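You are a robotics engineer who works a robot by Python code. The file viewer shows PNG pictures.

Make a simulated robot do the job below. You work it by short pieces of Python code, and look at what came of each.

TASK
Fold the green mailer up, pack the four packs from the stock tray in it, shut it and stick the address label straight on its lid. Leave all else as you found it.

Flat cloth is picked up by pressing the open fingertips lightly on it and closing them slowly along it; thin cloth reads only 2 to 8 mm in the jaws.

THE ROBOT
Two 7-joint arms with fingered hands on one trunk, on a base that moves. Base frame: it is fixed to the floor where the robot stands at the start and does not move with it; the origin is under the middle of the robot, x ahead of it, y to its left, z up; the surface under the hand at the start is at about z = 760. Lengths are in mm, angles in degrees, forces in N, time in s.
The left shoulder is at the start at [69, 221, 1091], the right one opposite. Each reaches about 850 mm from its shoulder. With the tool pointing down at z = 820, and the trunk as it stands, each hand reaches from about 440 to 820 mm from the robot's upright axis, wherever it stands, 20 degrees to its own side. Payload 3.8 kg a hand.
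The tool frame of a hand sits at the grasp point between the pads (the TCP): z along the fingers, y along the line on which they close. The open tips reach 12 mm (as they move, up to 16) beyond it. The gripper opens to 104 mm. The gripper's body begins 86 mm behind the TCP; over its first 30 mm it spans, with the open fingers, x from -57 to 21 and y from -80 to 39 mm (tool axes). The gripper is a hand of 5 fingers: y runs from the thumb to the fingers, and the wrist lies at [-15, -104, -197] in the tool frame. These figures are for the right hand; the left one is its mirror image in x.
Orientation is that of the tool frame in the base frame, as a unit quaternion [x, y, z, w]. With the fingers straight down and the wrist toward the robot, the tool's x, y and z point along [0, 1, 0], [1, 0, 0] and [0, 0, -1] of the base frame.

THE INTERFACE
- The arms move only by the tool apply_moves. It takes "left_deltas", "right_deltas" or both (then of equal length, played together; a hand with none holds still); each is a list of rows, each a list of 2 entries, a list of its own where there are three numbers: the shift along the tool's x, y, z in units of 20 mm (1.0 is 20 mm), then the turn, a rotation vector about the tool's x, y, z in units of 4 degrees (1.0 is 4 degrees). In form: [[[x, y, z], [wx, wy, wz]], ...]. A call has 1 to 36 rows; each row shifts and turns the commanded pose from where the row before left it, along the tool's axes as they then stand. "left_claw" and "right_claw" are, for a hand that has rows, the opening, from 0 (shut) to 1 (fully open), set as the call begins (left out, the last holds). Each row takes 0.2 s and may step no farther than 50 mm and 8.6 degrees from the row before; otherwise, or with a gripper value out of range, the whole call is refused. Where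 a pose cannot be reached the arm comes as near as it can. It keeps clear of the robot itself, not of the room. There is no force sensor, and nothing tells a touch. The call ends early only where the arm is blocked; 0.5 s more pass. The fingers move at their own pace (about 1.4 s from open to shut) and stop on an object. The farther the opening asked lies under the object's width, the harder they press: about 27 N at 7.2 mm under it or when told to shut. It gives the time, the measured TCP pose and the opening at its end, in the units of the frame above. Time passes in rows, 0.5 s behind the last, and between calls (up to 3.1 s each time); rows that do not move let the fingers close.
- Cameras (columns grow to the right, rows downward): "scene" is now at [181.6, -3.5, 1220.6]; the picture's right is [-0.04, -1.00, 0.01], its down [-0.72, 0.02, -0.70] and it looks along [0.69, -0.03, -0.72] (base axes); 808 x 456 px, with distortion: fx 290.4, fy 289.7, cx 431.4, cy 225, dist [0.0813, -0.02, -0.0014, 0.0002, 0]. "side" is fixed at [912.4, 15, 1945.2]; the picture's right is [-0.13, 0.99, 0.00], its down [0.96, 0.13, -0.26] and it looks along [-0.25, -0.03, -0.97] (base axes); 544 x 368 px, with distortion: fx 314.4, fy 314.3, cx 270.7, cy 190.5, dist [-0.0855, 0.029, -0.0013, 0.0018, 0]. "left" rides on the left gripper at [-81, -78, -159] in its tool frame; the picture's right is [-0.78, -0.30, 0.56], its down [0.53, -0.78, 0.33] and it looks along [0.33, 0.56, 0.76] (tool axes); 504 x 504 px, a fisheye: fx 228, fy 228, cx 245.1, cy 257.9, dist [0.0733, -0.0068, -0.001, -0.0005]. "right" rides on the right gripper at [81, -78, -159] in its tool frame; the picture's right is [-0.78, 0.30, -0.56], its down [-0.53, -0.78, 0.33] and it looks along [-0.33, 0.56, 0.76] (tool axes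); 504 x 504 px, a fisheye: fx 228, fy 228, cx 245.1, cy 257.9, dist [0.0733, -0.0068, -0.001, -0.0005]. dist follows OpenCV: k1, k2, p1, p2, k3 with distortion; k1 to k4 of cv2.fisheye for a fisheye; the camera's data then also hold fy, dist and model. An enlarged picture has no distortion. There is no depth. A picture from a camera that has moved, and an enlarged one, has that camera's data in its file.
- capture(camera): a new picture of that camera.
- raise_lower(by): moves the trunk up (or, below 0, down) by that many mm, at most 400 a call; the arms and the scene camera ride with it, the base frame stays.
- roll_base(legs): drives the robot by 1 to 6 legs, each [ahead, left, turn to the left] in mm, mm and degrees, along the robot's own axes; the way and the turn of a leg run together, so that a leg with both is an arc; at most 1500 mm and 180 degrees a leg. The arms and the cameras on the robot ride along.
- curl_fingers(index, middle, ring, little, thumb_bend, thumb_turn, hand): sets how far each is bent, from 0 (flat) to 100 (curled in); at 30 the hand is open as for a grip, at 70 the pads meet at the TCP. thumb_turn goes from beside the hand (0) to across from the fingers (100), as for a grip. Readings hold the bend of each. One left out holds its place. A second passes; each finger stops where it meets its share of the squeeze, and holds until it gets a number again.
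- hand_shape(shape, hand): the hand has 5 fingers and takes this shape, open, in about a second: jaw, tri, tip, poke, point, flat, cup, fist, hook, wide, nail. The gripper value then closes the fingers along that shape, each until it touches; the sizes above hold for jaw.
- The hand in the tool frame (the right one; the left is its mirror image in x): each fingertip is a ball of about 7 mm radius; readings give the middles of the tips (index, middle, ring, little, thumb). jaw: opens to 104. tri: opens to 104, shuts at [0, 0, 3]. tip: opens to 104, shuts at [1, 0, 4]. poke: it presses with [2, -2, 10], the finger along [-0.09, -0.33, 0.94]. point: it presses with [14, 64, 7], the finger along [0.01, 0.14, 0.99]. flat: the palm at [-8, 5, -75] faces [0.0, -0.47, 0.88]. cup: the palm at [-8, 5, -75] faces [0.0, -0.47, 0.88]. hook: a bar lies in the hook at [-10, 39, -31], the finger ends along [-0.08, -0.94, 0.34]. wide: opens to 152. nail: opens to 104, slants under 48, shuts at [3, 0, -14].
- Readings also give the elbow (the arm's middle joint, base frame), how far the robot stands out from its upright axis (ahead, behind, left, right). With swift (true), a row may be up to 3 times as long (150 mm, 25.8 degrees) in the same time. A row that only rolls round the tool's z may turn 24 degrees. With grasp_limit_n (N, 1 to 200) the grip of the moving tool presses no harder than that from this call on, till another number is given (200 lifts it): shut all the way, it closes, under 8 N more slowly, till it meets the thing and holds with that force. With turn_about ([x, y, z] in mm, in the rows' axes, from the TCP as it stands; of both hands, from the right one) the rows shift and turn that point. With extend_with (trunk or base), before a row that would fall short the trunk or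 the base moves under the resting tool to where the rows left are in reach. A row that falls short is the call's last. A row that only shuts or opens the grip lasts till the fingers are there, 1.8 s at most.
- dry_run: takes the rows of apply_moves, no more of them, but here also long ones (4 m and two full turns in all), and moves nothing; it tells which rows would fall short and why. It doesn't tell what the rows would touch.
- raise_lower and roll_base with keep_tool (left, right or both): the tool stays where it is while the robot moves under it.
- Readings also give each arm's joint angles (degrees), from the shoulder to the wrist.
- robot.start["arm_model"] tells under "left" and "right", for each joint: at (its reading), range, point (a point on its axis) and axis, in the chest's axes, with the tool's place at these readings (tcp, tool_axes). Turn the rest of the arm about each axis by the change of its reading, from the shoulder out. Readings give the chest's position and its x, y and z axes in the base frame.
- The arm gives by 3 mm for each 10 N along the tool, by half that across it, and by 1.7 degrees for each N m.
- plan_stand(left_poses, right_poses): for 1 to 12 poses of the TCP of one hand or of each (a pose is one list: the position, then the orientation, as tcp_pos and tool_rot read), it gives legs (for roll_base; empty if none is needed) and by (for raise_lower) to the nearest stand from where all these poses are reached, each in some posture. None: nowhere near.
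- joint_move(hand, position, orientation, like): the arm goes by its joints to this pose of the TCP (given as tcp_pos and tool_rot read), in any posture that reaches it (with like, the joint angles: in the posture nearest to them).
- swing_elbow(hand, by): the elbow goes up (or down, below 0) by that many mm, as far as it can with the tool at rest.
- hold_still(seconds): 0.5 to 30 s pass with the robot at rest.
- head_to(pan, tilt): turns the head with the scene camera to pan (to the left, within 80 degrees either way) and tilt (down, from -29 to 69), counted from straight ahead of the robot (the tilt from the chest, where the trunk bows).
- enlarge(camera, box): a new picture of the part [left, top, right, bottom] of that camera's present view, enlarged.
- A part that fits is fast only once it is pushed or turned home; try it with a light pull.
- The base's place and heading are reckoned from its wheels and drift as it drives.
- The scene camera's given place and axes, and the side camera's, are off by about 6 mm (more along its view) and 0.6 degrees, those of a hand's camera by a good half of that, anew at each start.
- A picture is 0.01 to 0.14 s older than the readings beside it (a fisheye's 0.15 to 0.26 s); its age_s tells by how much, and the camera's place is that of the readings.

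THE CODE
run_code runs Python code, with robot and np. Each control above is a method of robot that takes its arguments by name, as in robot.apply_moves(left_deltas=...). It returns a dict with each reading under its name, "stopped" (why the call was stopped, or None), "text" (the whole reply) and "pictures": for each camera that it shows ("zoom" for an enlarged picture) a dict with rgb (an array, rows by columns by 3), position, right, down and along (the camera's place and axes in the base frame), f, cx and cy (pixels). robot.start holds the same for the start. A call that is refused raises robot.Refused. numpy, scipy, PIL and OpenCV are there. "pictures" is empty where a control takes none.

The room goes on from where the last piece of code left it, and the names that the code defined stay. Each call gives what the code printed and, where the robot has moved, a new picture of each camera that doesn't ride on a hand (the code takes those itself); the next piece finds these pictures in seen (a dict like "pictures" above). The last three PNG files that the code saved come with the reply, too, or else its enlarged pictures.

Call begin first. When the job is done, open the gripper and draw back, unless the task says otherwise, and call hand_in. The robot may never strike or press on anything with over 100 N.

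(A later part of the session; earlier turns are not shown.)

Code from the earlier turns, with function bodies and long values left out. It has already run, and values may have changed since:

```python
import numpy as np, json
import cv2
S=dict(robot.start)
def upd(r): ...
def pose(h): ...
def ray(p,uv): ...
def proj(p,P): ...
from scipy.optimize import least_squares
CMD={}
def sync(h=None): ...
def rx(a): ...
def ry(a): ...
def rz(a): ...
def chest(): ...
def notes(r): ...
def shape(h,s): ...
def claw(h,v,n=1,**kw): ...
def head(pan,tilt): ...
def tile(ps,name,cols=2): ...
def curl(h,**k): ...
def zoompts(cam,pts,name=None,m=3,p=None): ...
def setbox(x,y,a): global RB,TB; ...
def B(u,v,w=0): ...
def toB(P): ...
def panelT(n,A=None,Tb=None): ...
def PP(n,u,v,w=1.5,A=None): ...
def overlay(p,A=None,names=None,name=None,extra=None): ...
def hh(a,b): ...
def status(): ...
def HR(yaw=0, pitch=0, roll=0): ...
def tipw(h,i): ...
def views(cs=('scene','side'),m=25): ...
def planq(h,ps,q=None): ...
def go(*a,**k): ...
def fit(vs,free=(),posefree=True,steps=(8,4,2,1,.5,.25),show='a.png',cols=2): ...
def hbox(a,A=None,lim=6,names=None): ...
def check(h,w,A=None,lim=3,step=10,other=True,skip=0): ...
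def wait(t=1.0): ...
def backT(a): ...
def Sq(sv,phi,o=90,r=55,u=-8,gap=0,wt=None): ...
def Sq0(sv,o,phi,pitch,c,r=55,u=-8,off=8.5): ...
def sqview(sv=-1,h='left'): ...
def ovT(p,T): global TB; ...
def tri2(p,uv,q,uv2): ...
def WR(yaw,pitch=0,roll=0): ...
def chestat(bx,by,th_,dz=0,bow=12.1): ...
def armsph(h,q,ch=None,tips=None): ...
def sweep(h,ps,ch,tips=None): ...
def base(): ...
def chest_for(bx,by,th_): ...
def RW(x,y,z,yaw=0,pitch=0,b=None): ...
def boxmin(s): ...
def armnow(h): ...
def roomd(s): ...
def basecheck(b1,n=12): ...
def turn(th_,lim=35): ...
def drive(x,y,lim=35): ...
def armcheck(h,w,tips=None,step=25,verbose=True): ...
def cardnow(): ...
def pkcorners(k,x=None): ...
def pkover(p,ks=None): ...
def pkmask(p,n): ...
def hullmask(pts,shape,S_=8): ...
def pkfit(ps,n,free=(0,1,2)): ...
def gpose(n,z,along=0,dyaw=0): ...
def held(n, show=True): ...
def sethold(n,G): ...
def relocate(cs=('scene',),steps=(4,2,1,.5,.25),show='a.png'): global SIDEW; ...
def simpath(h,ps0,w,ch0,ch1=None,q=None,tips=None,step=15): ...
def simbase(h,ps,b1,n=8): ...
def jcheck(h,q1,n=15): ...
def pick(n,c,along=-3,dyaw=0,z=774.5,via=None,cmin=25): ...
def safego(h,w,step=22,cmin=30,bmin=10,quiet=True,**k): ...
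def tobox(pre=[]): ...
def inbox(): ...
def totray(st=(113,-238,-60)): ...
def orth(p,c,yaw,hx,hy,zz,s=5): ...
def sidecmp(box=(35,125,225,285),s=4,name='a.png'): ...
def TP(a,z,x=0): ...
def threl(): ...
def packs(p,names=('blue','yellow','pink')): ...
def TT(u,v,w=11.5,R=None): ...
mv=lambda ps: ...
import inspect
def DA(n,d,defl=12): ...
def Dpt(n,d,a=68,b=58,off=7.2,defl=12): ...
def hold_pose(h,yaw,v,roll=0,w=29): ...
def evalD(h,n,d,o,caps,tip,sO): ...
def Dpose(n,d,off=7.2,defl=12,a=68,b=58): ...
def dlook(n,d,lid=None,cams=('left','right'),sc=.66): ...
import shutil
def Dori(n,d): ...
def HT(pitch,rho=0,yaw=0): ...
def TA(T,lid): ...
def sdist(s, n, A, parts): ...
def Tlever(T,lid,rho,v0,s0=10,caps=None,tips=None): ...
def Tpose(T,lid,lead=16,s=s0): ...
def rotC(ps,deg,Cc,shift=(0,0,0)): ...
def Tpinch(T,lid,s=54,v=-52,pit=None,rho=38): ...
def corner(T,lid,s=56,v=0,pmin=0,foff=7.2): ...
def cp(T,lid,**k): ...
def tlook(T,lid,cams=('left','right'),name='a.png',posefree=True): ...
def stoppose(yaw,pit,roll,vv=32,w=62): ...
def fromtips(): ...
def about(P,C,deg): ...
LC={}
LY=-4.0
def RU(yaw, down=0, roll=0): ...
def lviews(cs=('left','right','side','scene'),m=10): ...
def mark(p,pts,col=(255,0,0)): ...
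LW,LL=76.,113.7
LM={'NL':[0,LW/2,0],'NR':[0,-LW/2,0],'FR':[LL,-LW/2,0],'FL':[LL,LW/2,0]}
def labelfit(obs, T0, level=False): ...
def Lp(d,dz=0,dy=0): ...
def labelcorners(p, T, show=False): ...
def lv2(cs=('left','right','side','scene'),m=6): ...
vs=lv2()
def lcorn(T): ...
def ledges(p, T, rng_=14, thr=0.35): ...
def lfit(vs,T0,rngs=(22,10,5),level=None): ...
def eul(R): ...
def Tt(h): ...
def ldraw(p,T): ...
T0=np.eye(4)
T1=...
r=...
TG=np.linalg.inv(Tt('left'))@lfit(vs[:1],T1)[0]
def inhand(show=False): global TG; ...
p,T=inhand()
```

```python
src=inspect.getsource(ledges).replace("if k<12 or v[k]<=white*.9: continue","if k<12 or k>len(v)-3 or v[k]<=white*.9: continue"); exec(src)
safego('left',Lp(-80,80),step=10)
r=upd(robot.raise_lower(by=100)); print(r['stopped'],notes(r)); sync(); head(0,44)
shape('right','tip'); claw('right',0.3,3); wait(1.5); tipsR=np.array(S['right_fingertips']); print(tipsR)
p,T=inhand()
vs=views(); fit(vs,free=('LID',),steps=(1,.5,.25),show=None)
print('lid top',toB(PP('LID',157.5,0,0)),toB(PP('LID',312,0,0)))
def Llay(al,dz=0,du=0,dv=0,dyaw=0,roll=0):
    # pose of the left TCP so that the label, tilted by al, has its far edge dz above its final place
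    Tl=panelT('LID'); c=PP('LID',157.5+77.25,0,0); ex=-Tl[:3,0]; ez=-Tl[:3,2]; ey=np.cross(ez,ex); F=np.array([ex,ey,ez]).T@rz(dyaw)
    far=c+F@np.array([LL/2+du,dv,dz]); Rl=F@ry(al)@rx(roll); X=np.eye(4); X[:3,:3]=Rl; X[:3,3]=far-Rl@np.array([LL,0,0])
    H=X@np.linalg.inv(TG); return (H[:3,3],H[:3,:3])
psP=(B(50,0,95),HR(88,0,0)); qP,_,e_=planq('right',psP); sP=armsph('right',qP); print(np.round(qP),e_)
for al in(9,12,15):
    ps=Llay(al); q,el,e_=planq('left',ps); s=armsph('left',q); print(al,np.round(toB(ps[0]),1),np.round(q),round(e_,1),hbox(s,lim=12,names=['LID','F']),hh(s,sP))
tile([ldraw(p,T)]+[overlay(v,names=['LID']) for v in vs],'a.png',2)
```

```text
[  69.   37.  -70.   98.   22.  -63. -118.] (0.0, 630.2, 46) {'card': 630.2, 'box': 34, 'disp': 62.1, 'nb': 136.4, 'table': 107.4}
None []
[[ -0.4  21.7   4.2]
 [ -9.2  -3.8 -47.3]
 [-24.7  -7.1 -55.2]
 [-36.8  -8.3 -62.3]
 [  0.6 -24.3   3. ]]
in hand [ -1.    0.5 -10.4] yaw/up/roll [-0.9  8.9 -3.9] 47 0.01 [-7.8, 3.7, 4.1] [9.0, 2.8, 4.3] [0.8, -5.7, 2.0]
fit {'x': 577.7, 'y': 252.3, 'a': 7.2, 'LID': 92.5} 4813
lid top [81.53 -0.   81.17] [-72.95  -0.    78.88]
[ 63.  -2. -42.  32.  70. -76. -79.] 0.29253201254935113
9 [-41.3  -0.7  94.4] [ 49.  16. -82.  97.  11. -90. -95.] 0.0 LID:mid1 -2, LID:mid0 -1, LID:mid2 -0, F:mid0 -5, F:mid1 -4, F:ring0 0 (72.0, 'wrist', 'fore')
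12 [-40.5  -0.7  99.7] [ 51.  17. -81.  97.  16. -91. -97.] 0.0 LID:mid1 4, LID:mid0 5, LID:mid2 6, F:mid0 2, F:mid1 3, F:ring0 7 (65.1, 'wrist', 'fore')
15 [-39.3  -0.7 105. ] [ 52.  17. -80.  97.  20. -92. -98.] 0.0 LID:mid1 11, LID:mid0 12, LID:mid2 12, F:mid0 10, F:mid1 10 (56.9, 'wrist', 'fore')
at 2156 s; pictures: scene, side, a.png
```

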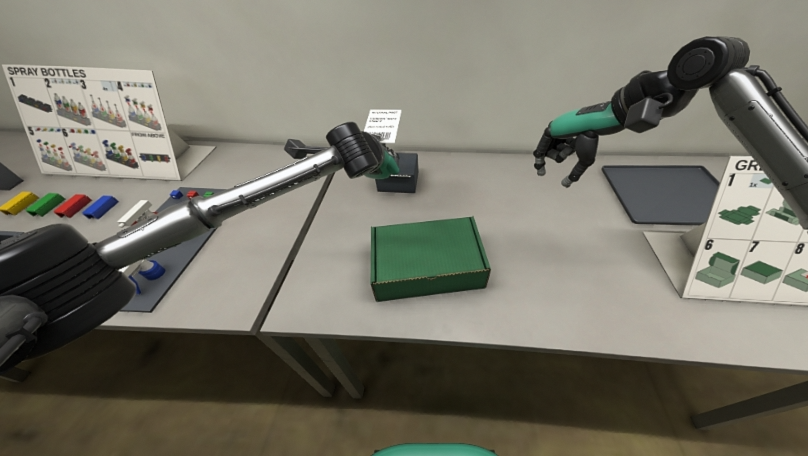

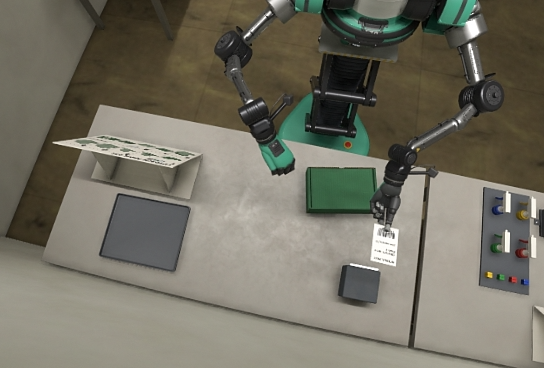

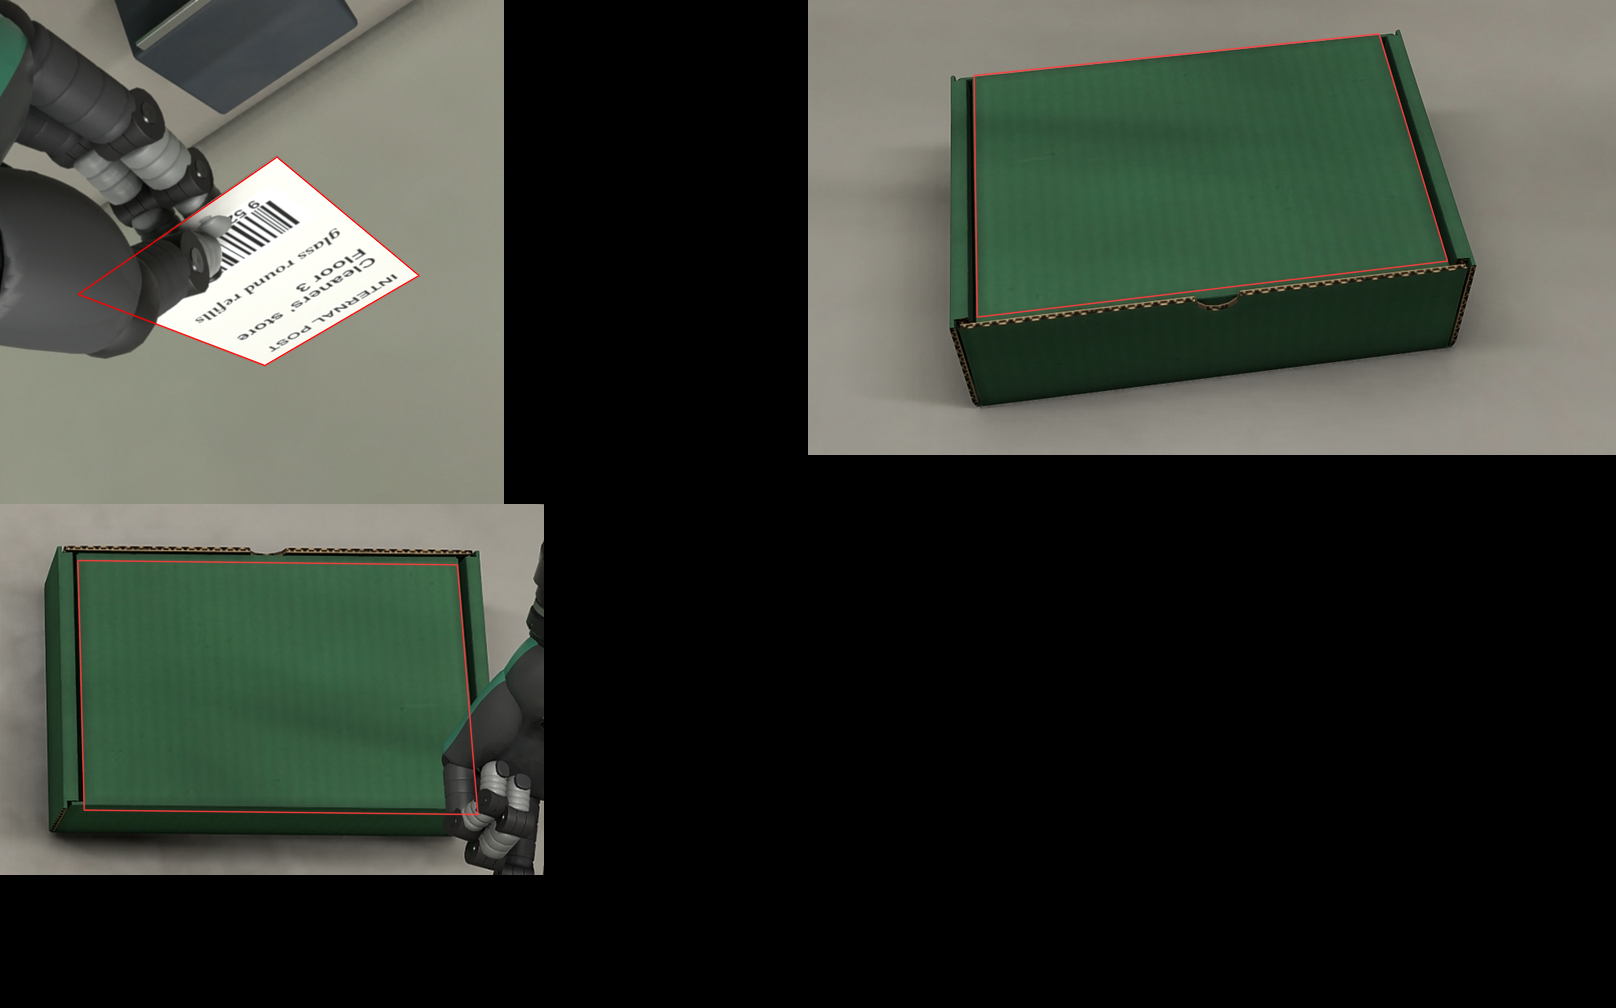

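```python
ps=Llay(14,35,du=-2); ways=[(ps[0]+np.array([40,25,75]),ps[1]),ps]
check('left',ways,lim=20); r=simpath('left',CMD['left'],ways,chest()); print(r); assert r[1]<1 and r[3]>8
go(left=ways,step=12,astep=3)
def lidF():
    Tl=panelT('LID'); F=np.eye(4); ex=-Tl[:3,0]; ez=-Tl[:3,2]; F[:3,:3]=np.array([ex,np.cross(ez,ex),ez]).T; F[:3,3]=PP('LID',157.5+77.25,0,0); return F
def lrep(T,tag=''):
    X=np.linalg.inv(lidF())@T; C=lcorn(X); print(tag,'far mid',np.round((C[2]+C[3])/2,1),'z L/R',np.round(C[[3,2],2],1),'near mid',np.round(X[:3,3],1),'yaw/up/roll',eul(X[:3,:3])); return X
def lmeas():
    p,T=inhand(); lrep(T,'left cam ')
    vs=[zoompts(c,[B(u,v,w) for u in(-85,85) for v in(-125,125) for w in(75,130)],m=2) for c in('side','scene','right')]
    T2,n,r=lfit(vs,T,(12,8,4)); lrep(T2,'other cams %d %.2f'%(n,r))
    tile([ldraw(p,T)]+[overlay(dict(v,rgb=ldraw(v,T2)),names=['LID']) for v in vs],'a.png',2); return T,T2
T,T2=lmeas()
```

```text
check left hands 151.3 room 173.6 ikerr 0.0
(array([ 57.04,  17.58, -81.43, 101.58,  24.17, -95.31, -95.59]), 0.0, 502.6, 15)
left at [533.2 246.3 902.1] err [-2.68  0.01  2.87] aerr 0.2 w 0.1 q [55.8, 17.6, -80.0, 102.4, 23.2, -96.6, -96.5]
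in hand [-0.6 -0.4 -8.4] yaw/up/roll [-1.4  9.  -2.8] 46 0.02 [-7.8, 3.7, 4.1] [9.0, 2.8, 4.3] [0.8, -5.7, 2.0]
left cam  far mid [54.5 -0.9 38.1] z L/R [38.7 37.4] near mid [-55.8  -0.1  65.5] yaw/up/roll [ -0.4 -13.9   1. ]
other cams 139 0.16 far mid [55.9 -1.  39.3] z L/R [40.2 38.3] near mid [-55.2   0.2  63.4] yaw/up/roll [ -0.6 -12.3   1.4]
at 2161 s; pictures: scene, side, a.png
```

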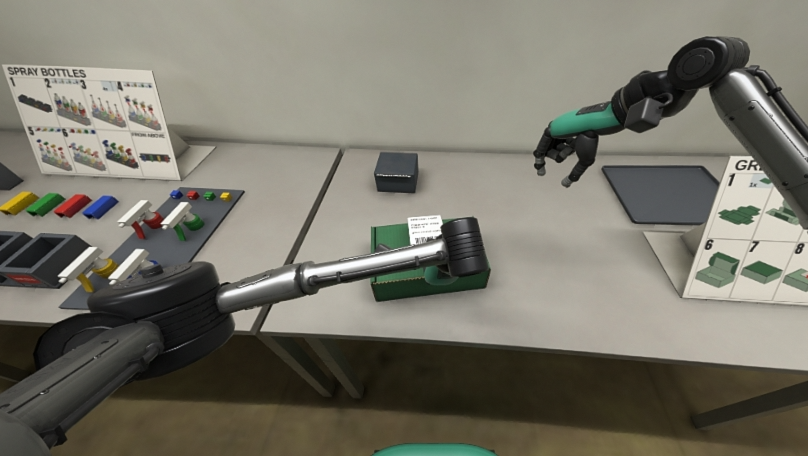

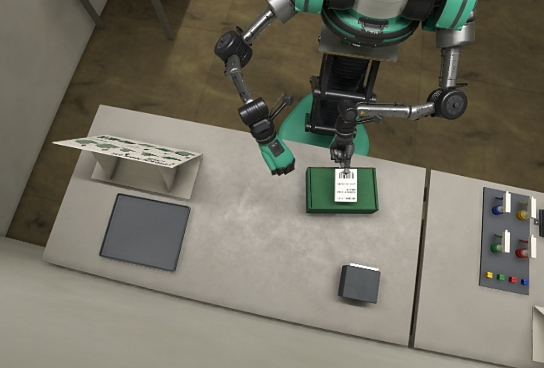

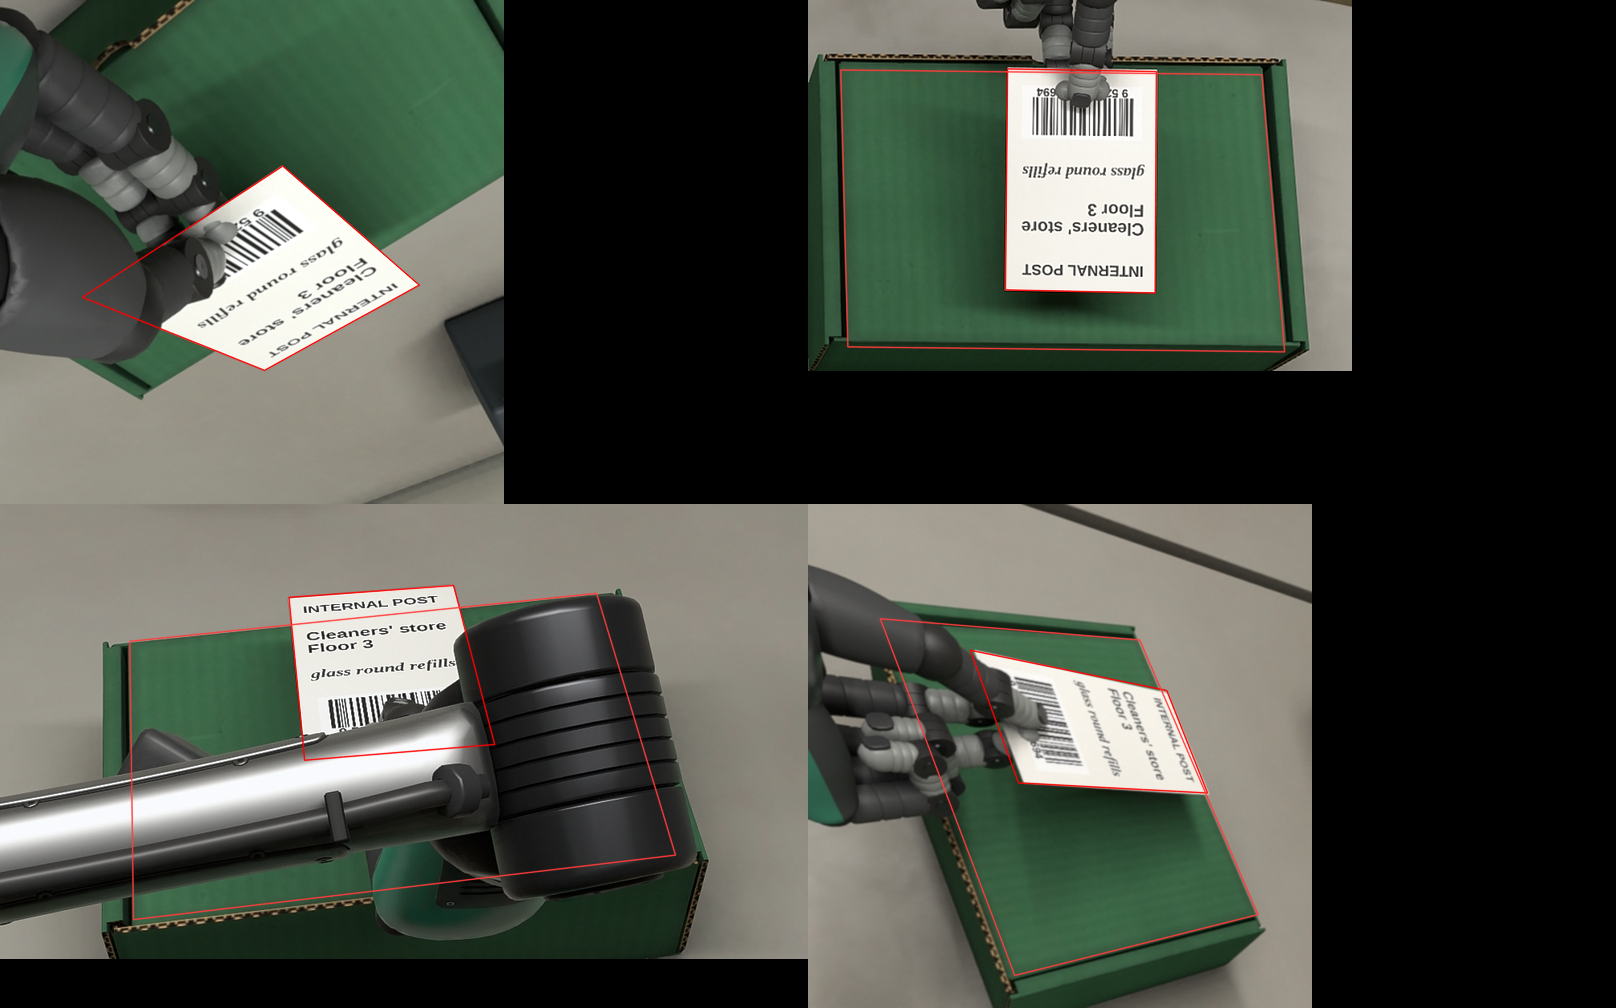

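```python
eL=CMD['left'][0]-pose('left')[0]; print(eL)
def lay(al,dz,**k): p,R=Llay(al,dz,**k); return (p+eL,R)
go(left=lay(14,11,du=-2.5),step=5)
RP=HR(88,0,0); wr=[(B(40,-130,190),HR(70)),(B(50,-40,150),RP),(B(51,0,128),RP)]
check('right',wr,lim=15); r=simpath('right',CMD['right'],wr,chest()); print(r); assert r[1]<1 and r[3]>8
go(right=wr,step=15); status()
T,T2=lmeas()
```

```text
[ 2.68 -0.01 -2.87]
left at [535.4 247.5 873.4] err [-0.73  1.05  1.13] aerr 0.3 w 0.1 q [53.9, 17.5, -81.3, 99.5, 21.3, -92.7, -95.2]
check right hands 72.3 room 166.1 ikerr 0.0
(array([ 64.62,   1.22, -46.16,  38.55,  75.04, -77.99, -73.99]), 0.0, 293.6, 24)
right at [627.8 258.7 890.2] err [-0.49 -0.09  1.2 ] aerr 0.3 w 29.3 q [64.2, 1.2, -45.5, 39.6, 73.9, -78.6, -73.3]
hands (71.8, 'wrist', 'fore') card (397.7, 'fore') L  R 
in hand [ -7.8 -11.7 -35.5] yaw/up/roll [-3.8  3.4  2.2] 44 0.05 [-7.8, 3.7, 4.1] [9.0, 2.8, 4.3] [0.8, -5.7, 2.0]
left cam  far mid [32.4  2.5 19.7] z L/R [22.3 17.1] near mid [-74.4   6.7  58.3] yaw/up/roll [ -2.2 -19.9   3.9]
other cams 78 0.35 far mid [40.6 -0.2 12.7] z L/R [18.2  7.3] near mid [-70.7   2.8  35.7] yaw/up/roll [ -1.5 -11.7   8.2]
at 2168 s; pictures: scene, side, a.png
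```

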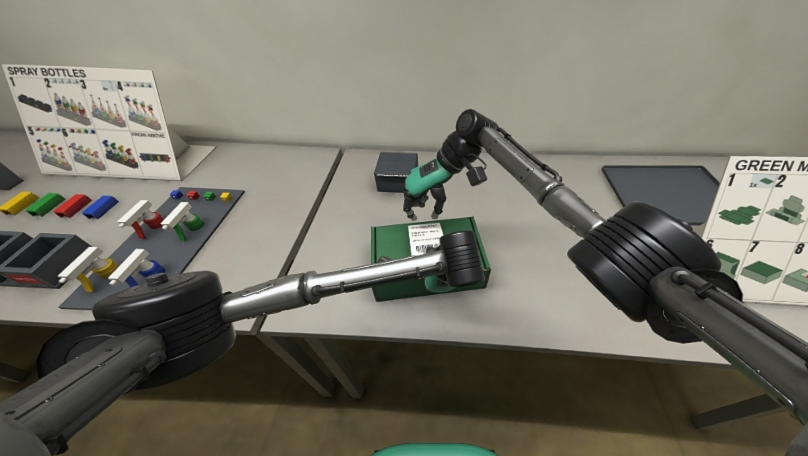

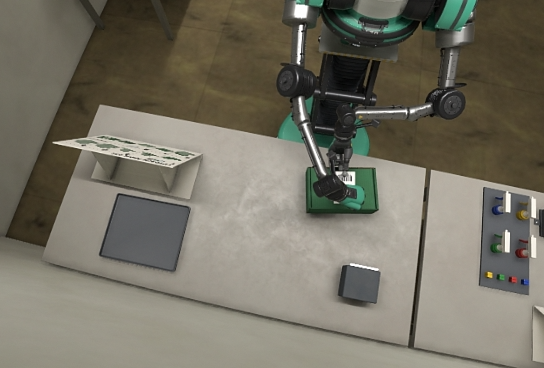

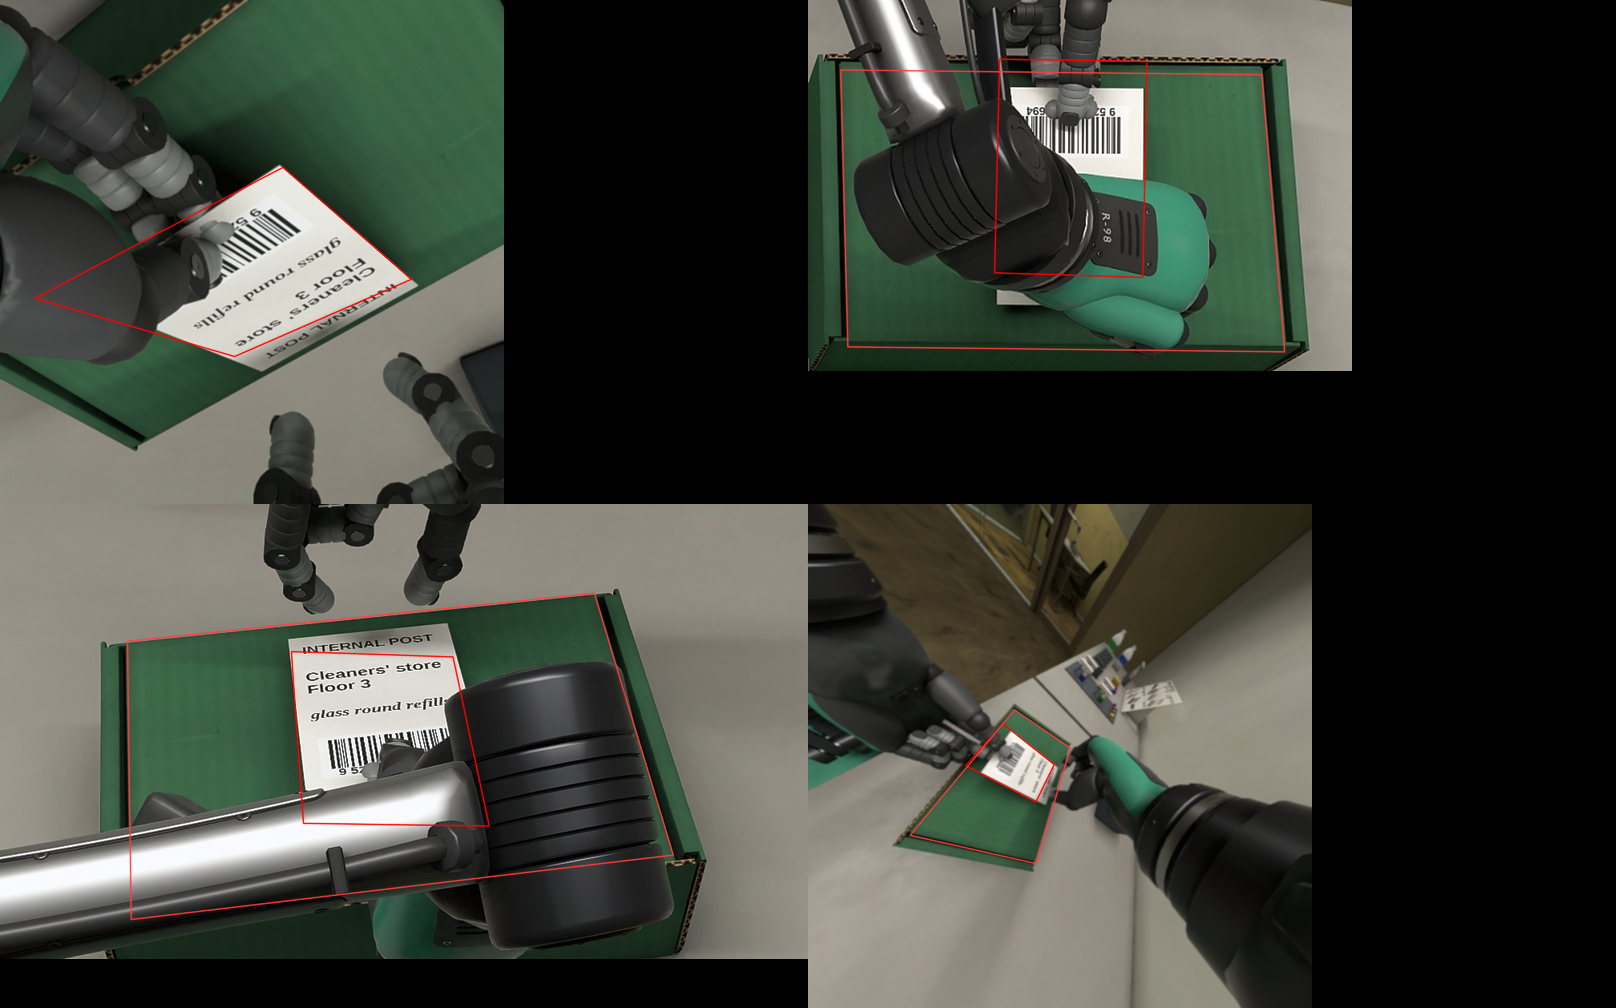

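```python
def ledges(p,T,rng_=14):
    rgb=p['rgb'].astype(np.float32); g=cv2.GaussianBlur(rgb[...,0]/(rgb[...,1]+6),(0,0),.7); br=cv2.GaussianBlur(rgb[...,0],(0,0),.7); C=lcorn(T); uv=proj(p,C); cen=uv.mean(0); out=[]
    for i in range(4):
        a,b=uv[i],uv[(i+1)%4]; d=(b-a)/np.linalg.norm(b-a); n=np.array([-d[1],d[0]]); n*=np.sign(n@((a+b)/2-cen))
        for t in np.linspace(.06,.94,18):
            c=proj(p,C[i]+(C[(i+1)%4]-C[i])*t)[0]; ss=np.arange(rng_+3,-rng_-3,-.25); P=(c+ss[:,None]*n).astype(np.float32)
            if P.min()<1 or P[:,0].max()>g.shape[1]-2 or P[:,1].max()>g.shape[0]-2: continue
            v=cv2.remap(br,P[:,:1],P[:,1:],cv2.INTER_LINEAR).ravel(); c_=cv2.remap(g,P[:,:1],P[:,1:],cv2.INTER_LINEAR).ravel()
            dv=v[8:]-v[:-8]; k=dv.argmax()+4
            if k<11 or k>len(v)-12 or dv.max()<25 or c_[k-11]>.8 or c_[k+11]<.88 or v[k+11]<110: continue
            mid=(v[k-11]+v[k+11])/2; j=k-11+np.argmax(v[k-11:k+12]>mid)-1
            out.append((i,P[j]+(P[j+1]-P[j])*np.clip((mid-v[j])/(v[j+1]-v[j]+1e-6),0,1)))
    return out
p=lv2(('left',))[0]
T0=np.eye(4); T0[:3,:3]=RB@ry(14); T0[:3,3]=pose('left')[0]+np.array([-9,0,2])
T1,r=labelfit([(p,{'NL':(278,166),'FL':(418,284),'FR':(260,372)})],T0); lrep(T1,'manual'); TG=np.linalg.inv(Tt('left'))@T1
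def inhand(show=False):
    global TG
    p=lv2(('left',))[0]; T,n,r=lfit([p],Tt('left')@TG,(16,8,4)); G=np.linalg.inv(Tt('left'))@T
    if n>25 and np.linalg.norm(G[:3,3]-TG[:3,3])<8: TG=G
    else: print('fit rejected')
    Rr=RU(0)@G[:3,:3]; print('in hand',np.round(G[:3,3],1),'yaw/up/roll',eul(Rr),n,r,S['left_fingertips'][0],S['left_fingertips'][1],S['left_fingertips'][4]); return p,Tt('left')@TG
def lmeas():
    p,T=inhand(); lrep(T,'left cam ')
    vs=[zoompts(c,[B(u,v,w) for u in(-85,85) for v in vv for w in(75,130)],m=2) for c,vv in(('side',(-125,125)),('scene',(-125,125)),('right',(-45,45)))]
    T2,n,r=lfit(vs,T,(12,8,4)); lrep(T2,'other cams %d %.2f'%(n,r))
    tile([ldraw(p,T)]+[overlay(dict(v,rgb=ldraw(v,T2)),names=['LID']) for v in vs],'a.png',2); return T,T2
T,T2=lmeas()
```

```text
manual far mid [52.3  0.9 12.6] z L/R [12.6 12.6] near mid [-57.6   0.6  41.8] yaw/up/roll [  0.1 -14.9  -0. ]
in hand [ -0.2  -1.3 -10.7] yaw/up/roll [-1.4  9.  -2.6] 51 0.01 [-7.8, 3.7, 4.1] [9.0, 2.8, 4.3] [0.8, -5.7, 2.0]
left cam  far mid [54.7  0.4 11.1] z L/R [11.2 10.9] near mid [-55.6   0.4  38.7] yaw/up/roll [ -0.  -14.1   0.2]
other cams 118 0.15 far mid [56.3  0.5 11.5] z L/R [11.5 11.4] near mid [-53.7   0.   40.2] yaw/up/roll [  0.2 -14.6   0.1]
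at 2168 s; pictures: a.png
```

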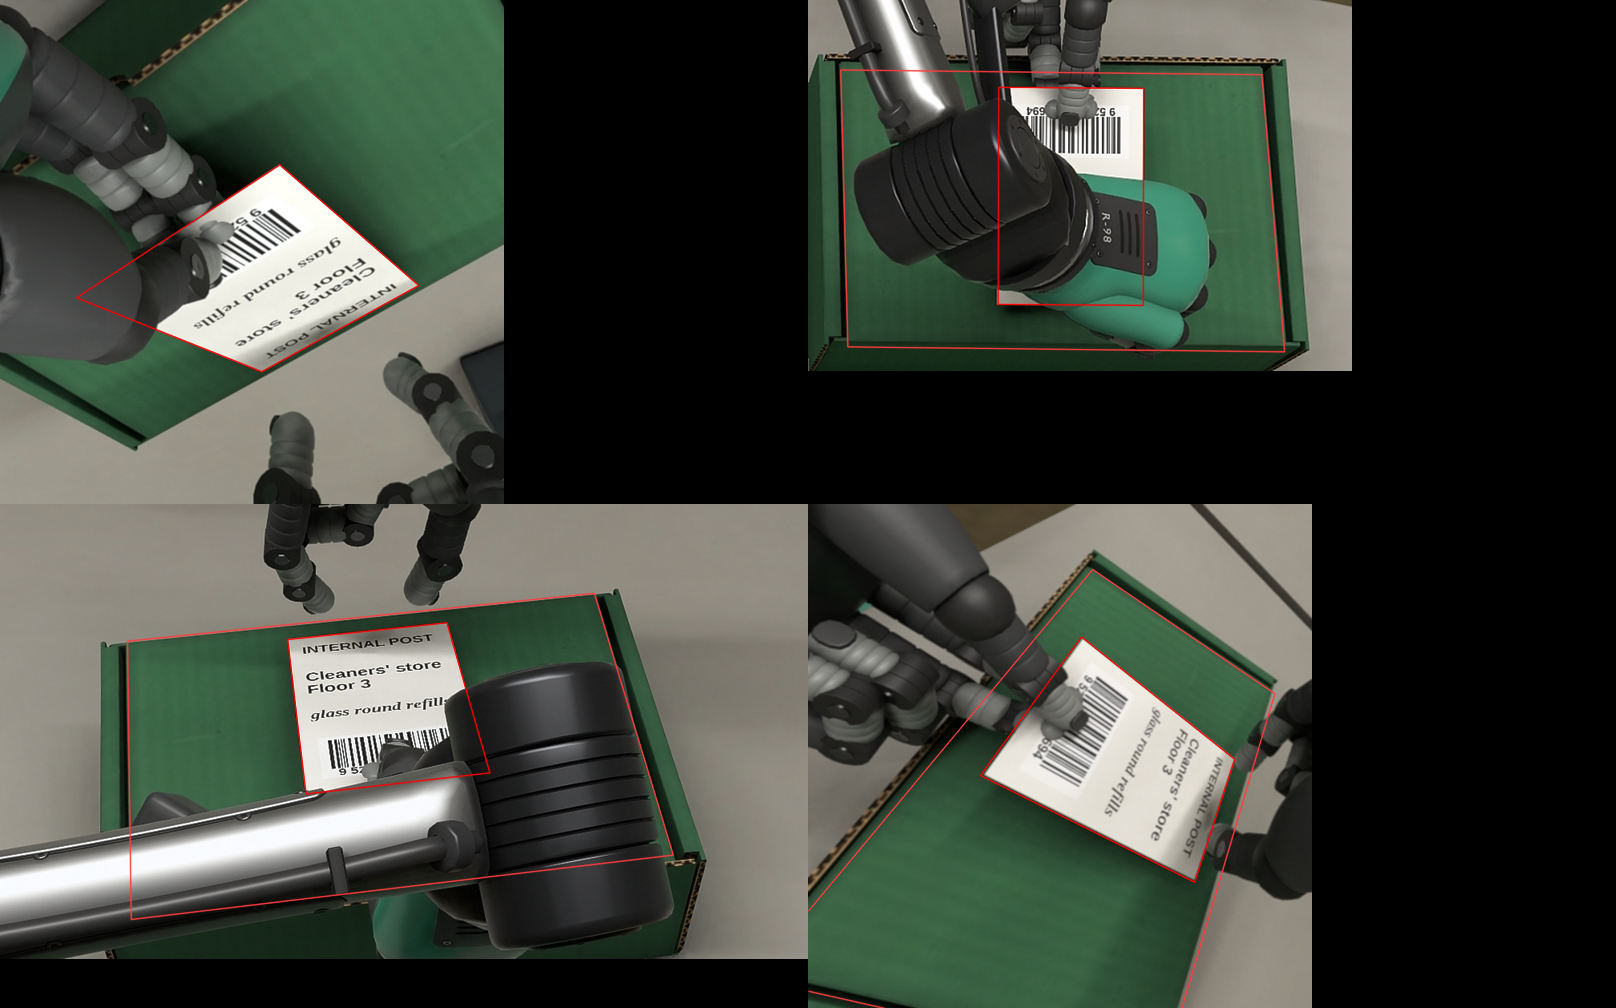

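```python
p,R=CMD['left']; go(left=(p+np.array([0,0,-11.]),R),step=2)
T,T2=lmeas(); shutil.copy('a.png','b.png')
eR=CMD['right'][0]-pose('right')[0]
go(right=(B(51,0.5,103)+eR,RP),step=5,quiet=True); eR=CMD['right'][0]-pose('right')[0]
for w in (97,95,93):
    go(right=(B(51,0.5,w)+eR,RP),step=2,quiet=True); print(w,np.round(toB(pose('right')[0]),1),np.round(toB(tipw('right',0)),1),np.round(toB(tipw('right',4)),1))
T,T2=lmeas()
```

```text
left at [535.6 246.  865.6] err [-0.53 -0.45  4.33] aerr 0.3 w 0.1 q [53.3, 17.2, -81.7, 98.4, 20.8, -91.6, -95.1]
in hand [ -0.2  -0.4 -11.3] yaw/up/roll [-1.6  9.  -2.8] 53 0.01 [-8.0, 2.9, 4.3] [9.4, 1.7, 3.2] [0.8, -5.7, 2.0]
left cam  far mid [53.5 -1.4  2. ] z L/R [1.9 2.1] near mid [-56.7  -1.2  30.1] yaw/up/roll [ -0.1 -14.3  -0.1]
other cams 130 0.26 far mid [56.2 -0.4  4.2] z L/R [3.  5.4] near mid [-52.8  -1.2  36.8] yaw/up/roll [  0.4 -16.6  -1.8]
97 [50.1  0.4 97.2] [51.2 22.1 92.9] [ 48.7 -23.8  94.3]
95 [51.  -0.3 95.6] [52.1 21.4 91.3] [ 49.6 -24.6  92.7]
93 [51.1 -0.1 95.3] [52.3 21.6 91. ] [ 50.7 -23.4  92.1]
in hand [ -1.8  -1.7 -11.4] yaw/up/roll [-1.1  7.8 -2.7] 37 0.01 [-11.4, 3.2, 4.0] [9.6, 1.7, 2.6] [0.4, -7.3, 3.4]
left cam  far mid [53.3  0.4  0.8] z L/R [0.9 0.8] near mid [-56.3   0.2  31.1] yaw/up/roll [  0.1 -15.5   0.1]
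other cams 90 0.20 far mid [56.4 -0.5 -0.2] z L/R [ 0.5 -0.9] near mid [-53.4  -0.2  29.4] yaw/up/roll [ -0.1 -15.1   1. ]
at 2174 s; pictures: scene, side, b.png, a.png
```

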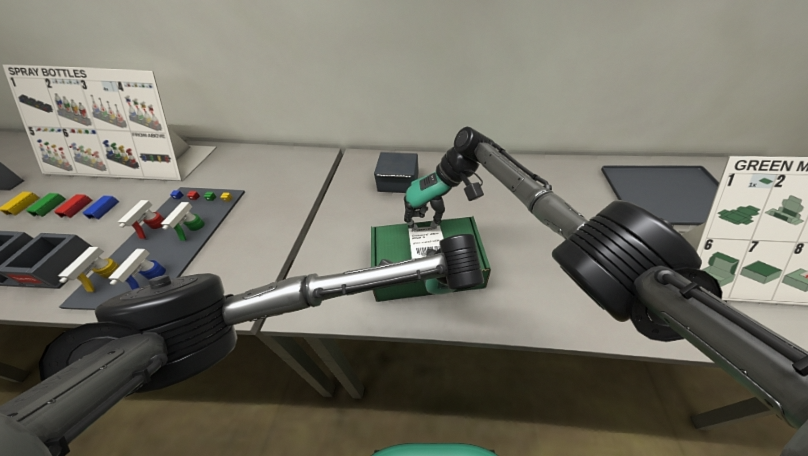

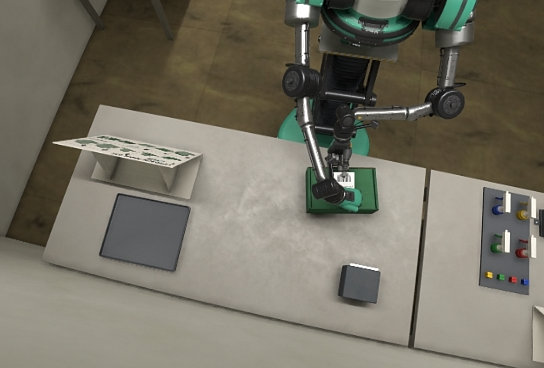

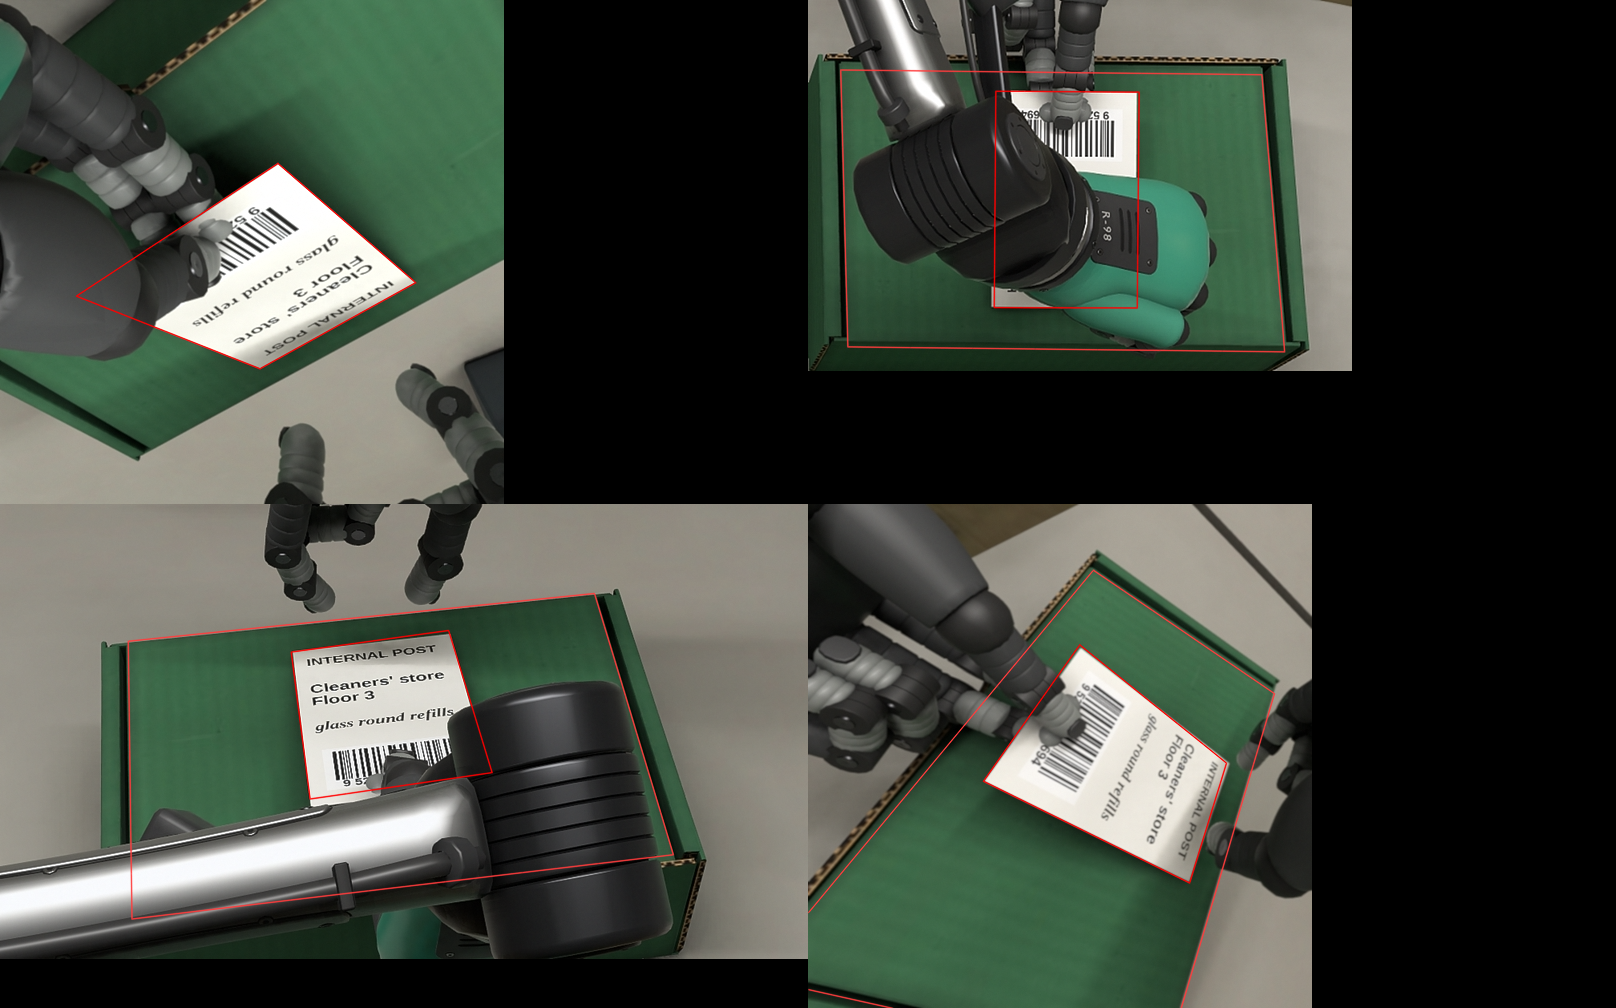

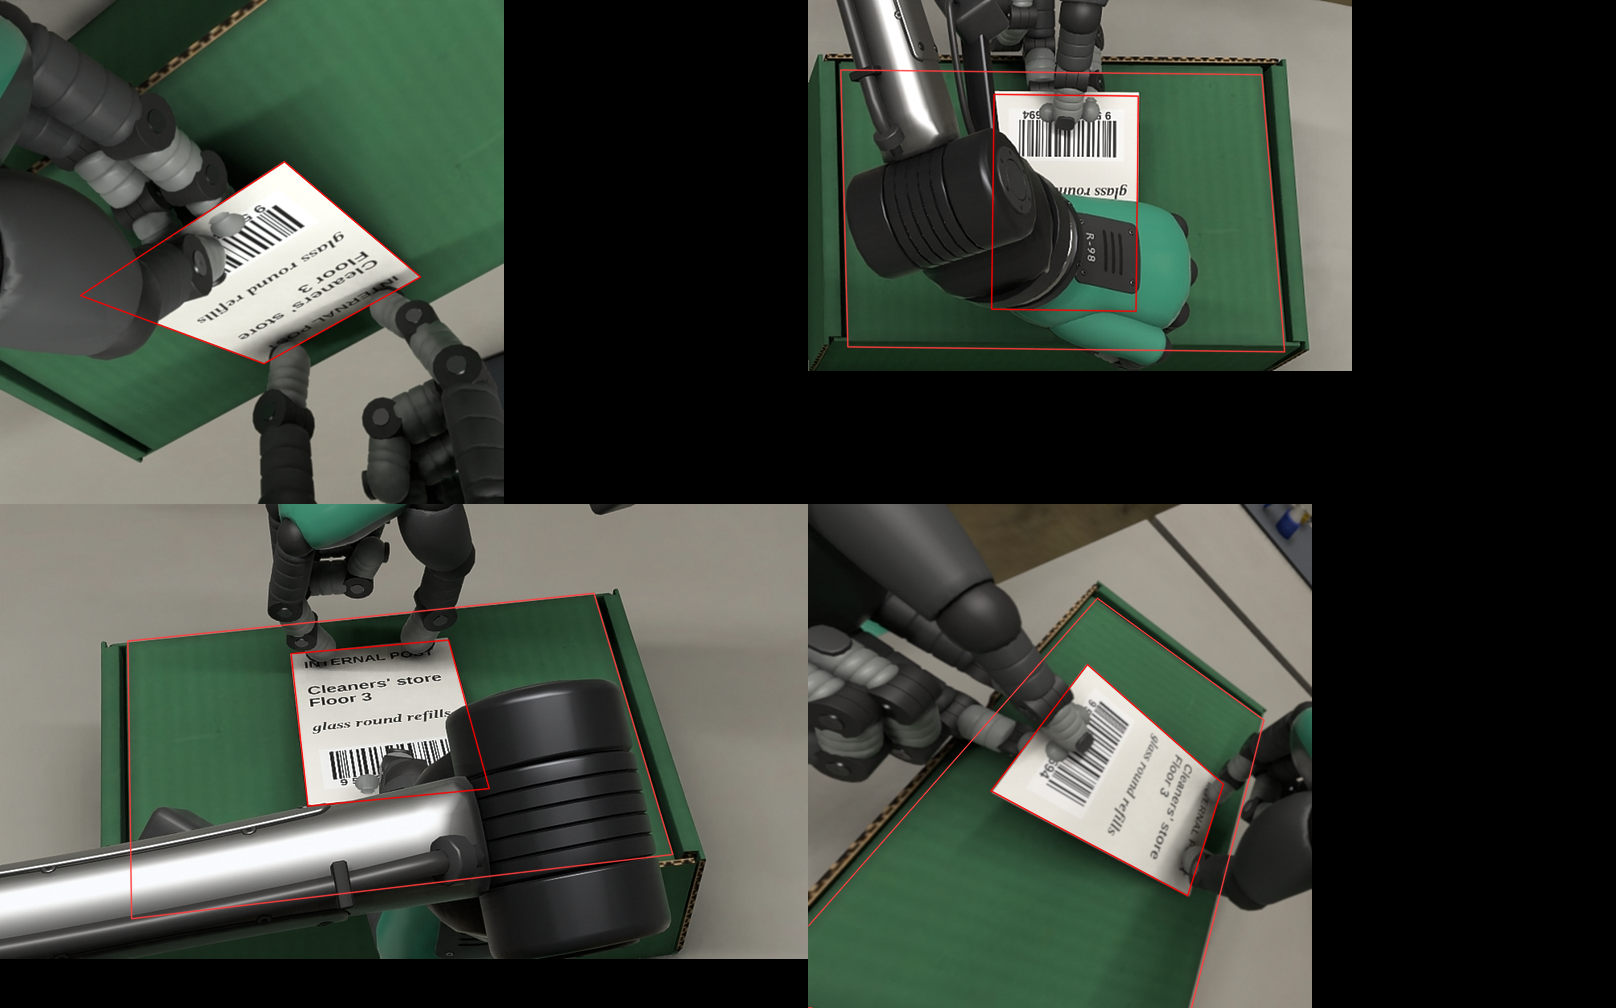

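```python
for w in (91,89.5):
    go(right=(B(51,0.5,w)+eR,RP),step=2,quiet=True); print(w,np.round(toB(pose('right')[0]),1),np.round(toB(tipw('right',0)),1),np.round(toB(tipw('right',4)),1))
T,T2=lmeas()
curl('left',thumb_bend=48); wait(1.0)
print(S['left_fingertips'])
T,T2=lmeas()
```

```text
91 [51.8  0.  95.1] [52.  16.3 93. ] [ 51.5 -21.1  92.9]
89.5 [52.3  3.3 94.2] [52.7 25.6 90.4] [ 52.2 -17.8  92.9]
in hand [ -0.4  -1.  -11.3] yaw/up/roll [-0.8  8.2 -2.9] 39 0.01 [-8.1, 2.4, 4.2] [9.8, 2.7, 4.4] [1.4, -6.6, 2.4]
left cam  far mid [53.1  0.3  0.7] z L/R [0.7 0.6] near mid [-56.7  -0.8  30.5] yaw/up/roll [  0.6 -15.2   0.1]
other cams 89 0.16 far mid [54.1 -0.7 -0.1] z L/R [ 1.2 -1.4] near mid [-56.1  -1.   28.2] yaw/up/roll [  0.1 -14.4   2. ]
[[-8.1, 2.4, 4.2], [8.8, 1.1, 3.9], [24.8, -5.6, -63.8], [35.5, -5.0, -71.3], [5.3, -34.7, 3.0]]
in hand [  0.2  -2.9 -11. ] yaw/up/roll [-1.1  7.1 -3. ] 35 0.01 [-8.1, 2.4, 4.2] [8.8, 1.1, 3.9] [5.3, -34.7, 3.0]
left cam  far mid [52.7 -1.   0.4] z L/R [0.4 0.5] near mid [-56.6  -1.6  32. ] yaw/up/roll [  0.3 -16.1  -0.1]
other cams 97 0.09 far mid [54.4 -0.3  2.5] z L/R [2.  2.9] near mid [-54.7  -1.1  34.4] yaw/up/roll [  0.4 -16.3  -0.7]
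at 2178 s; pictures: scene, side, a.png
```

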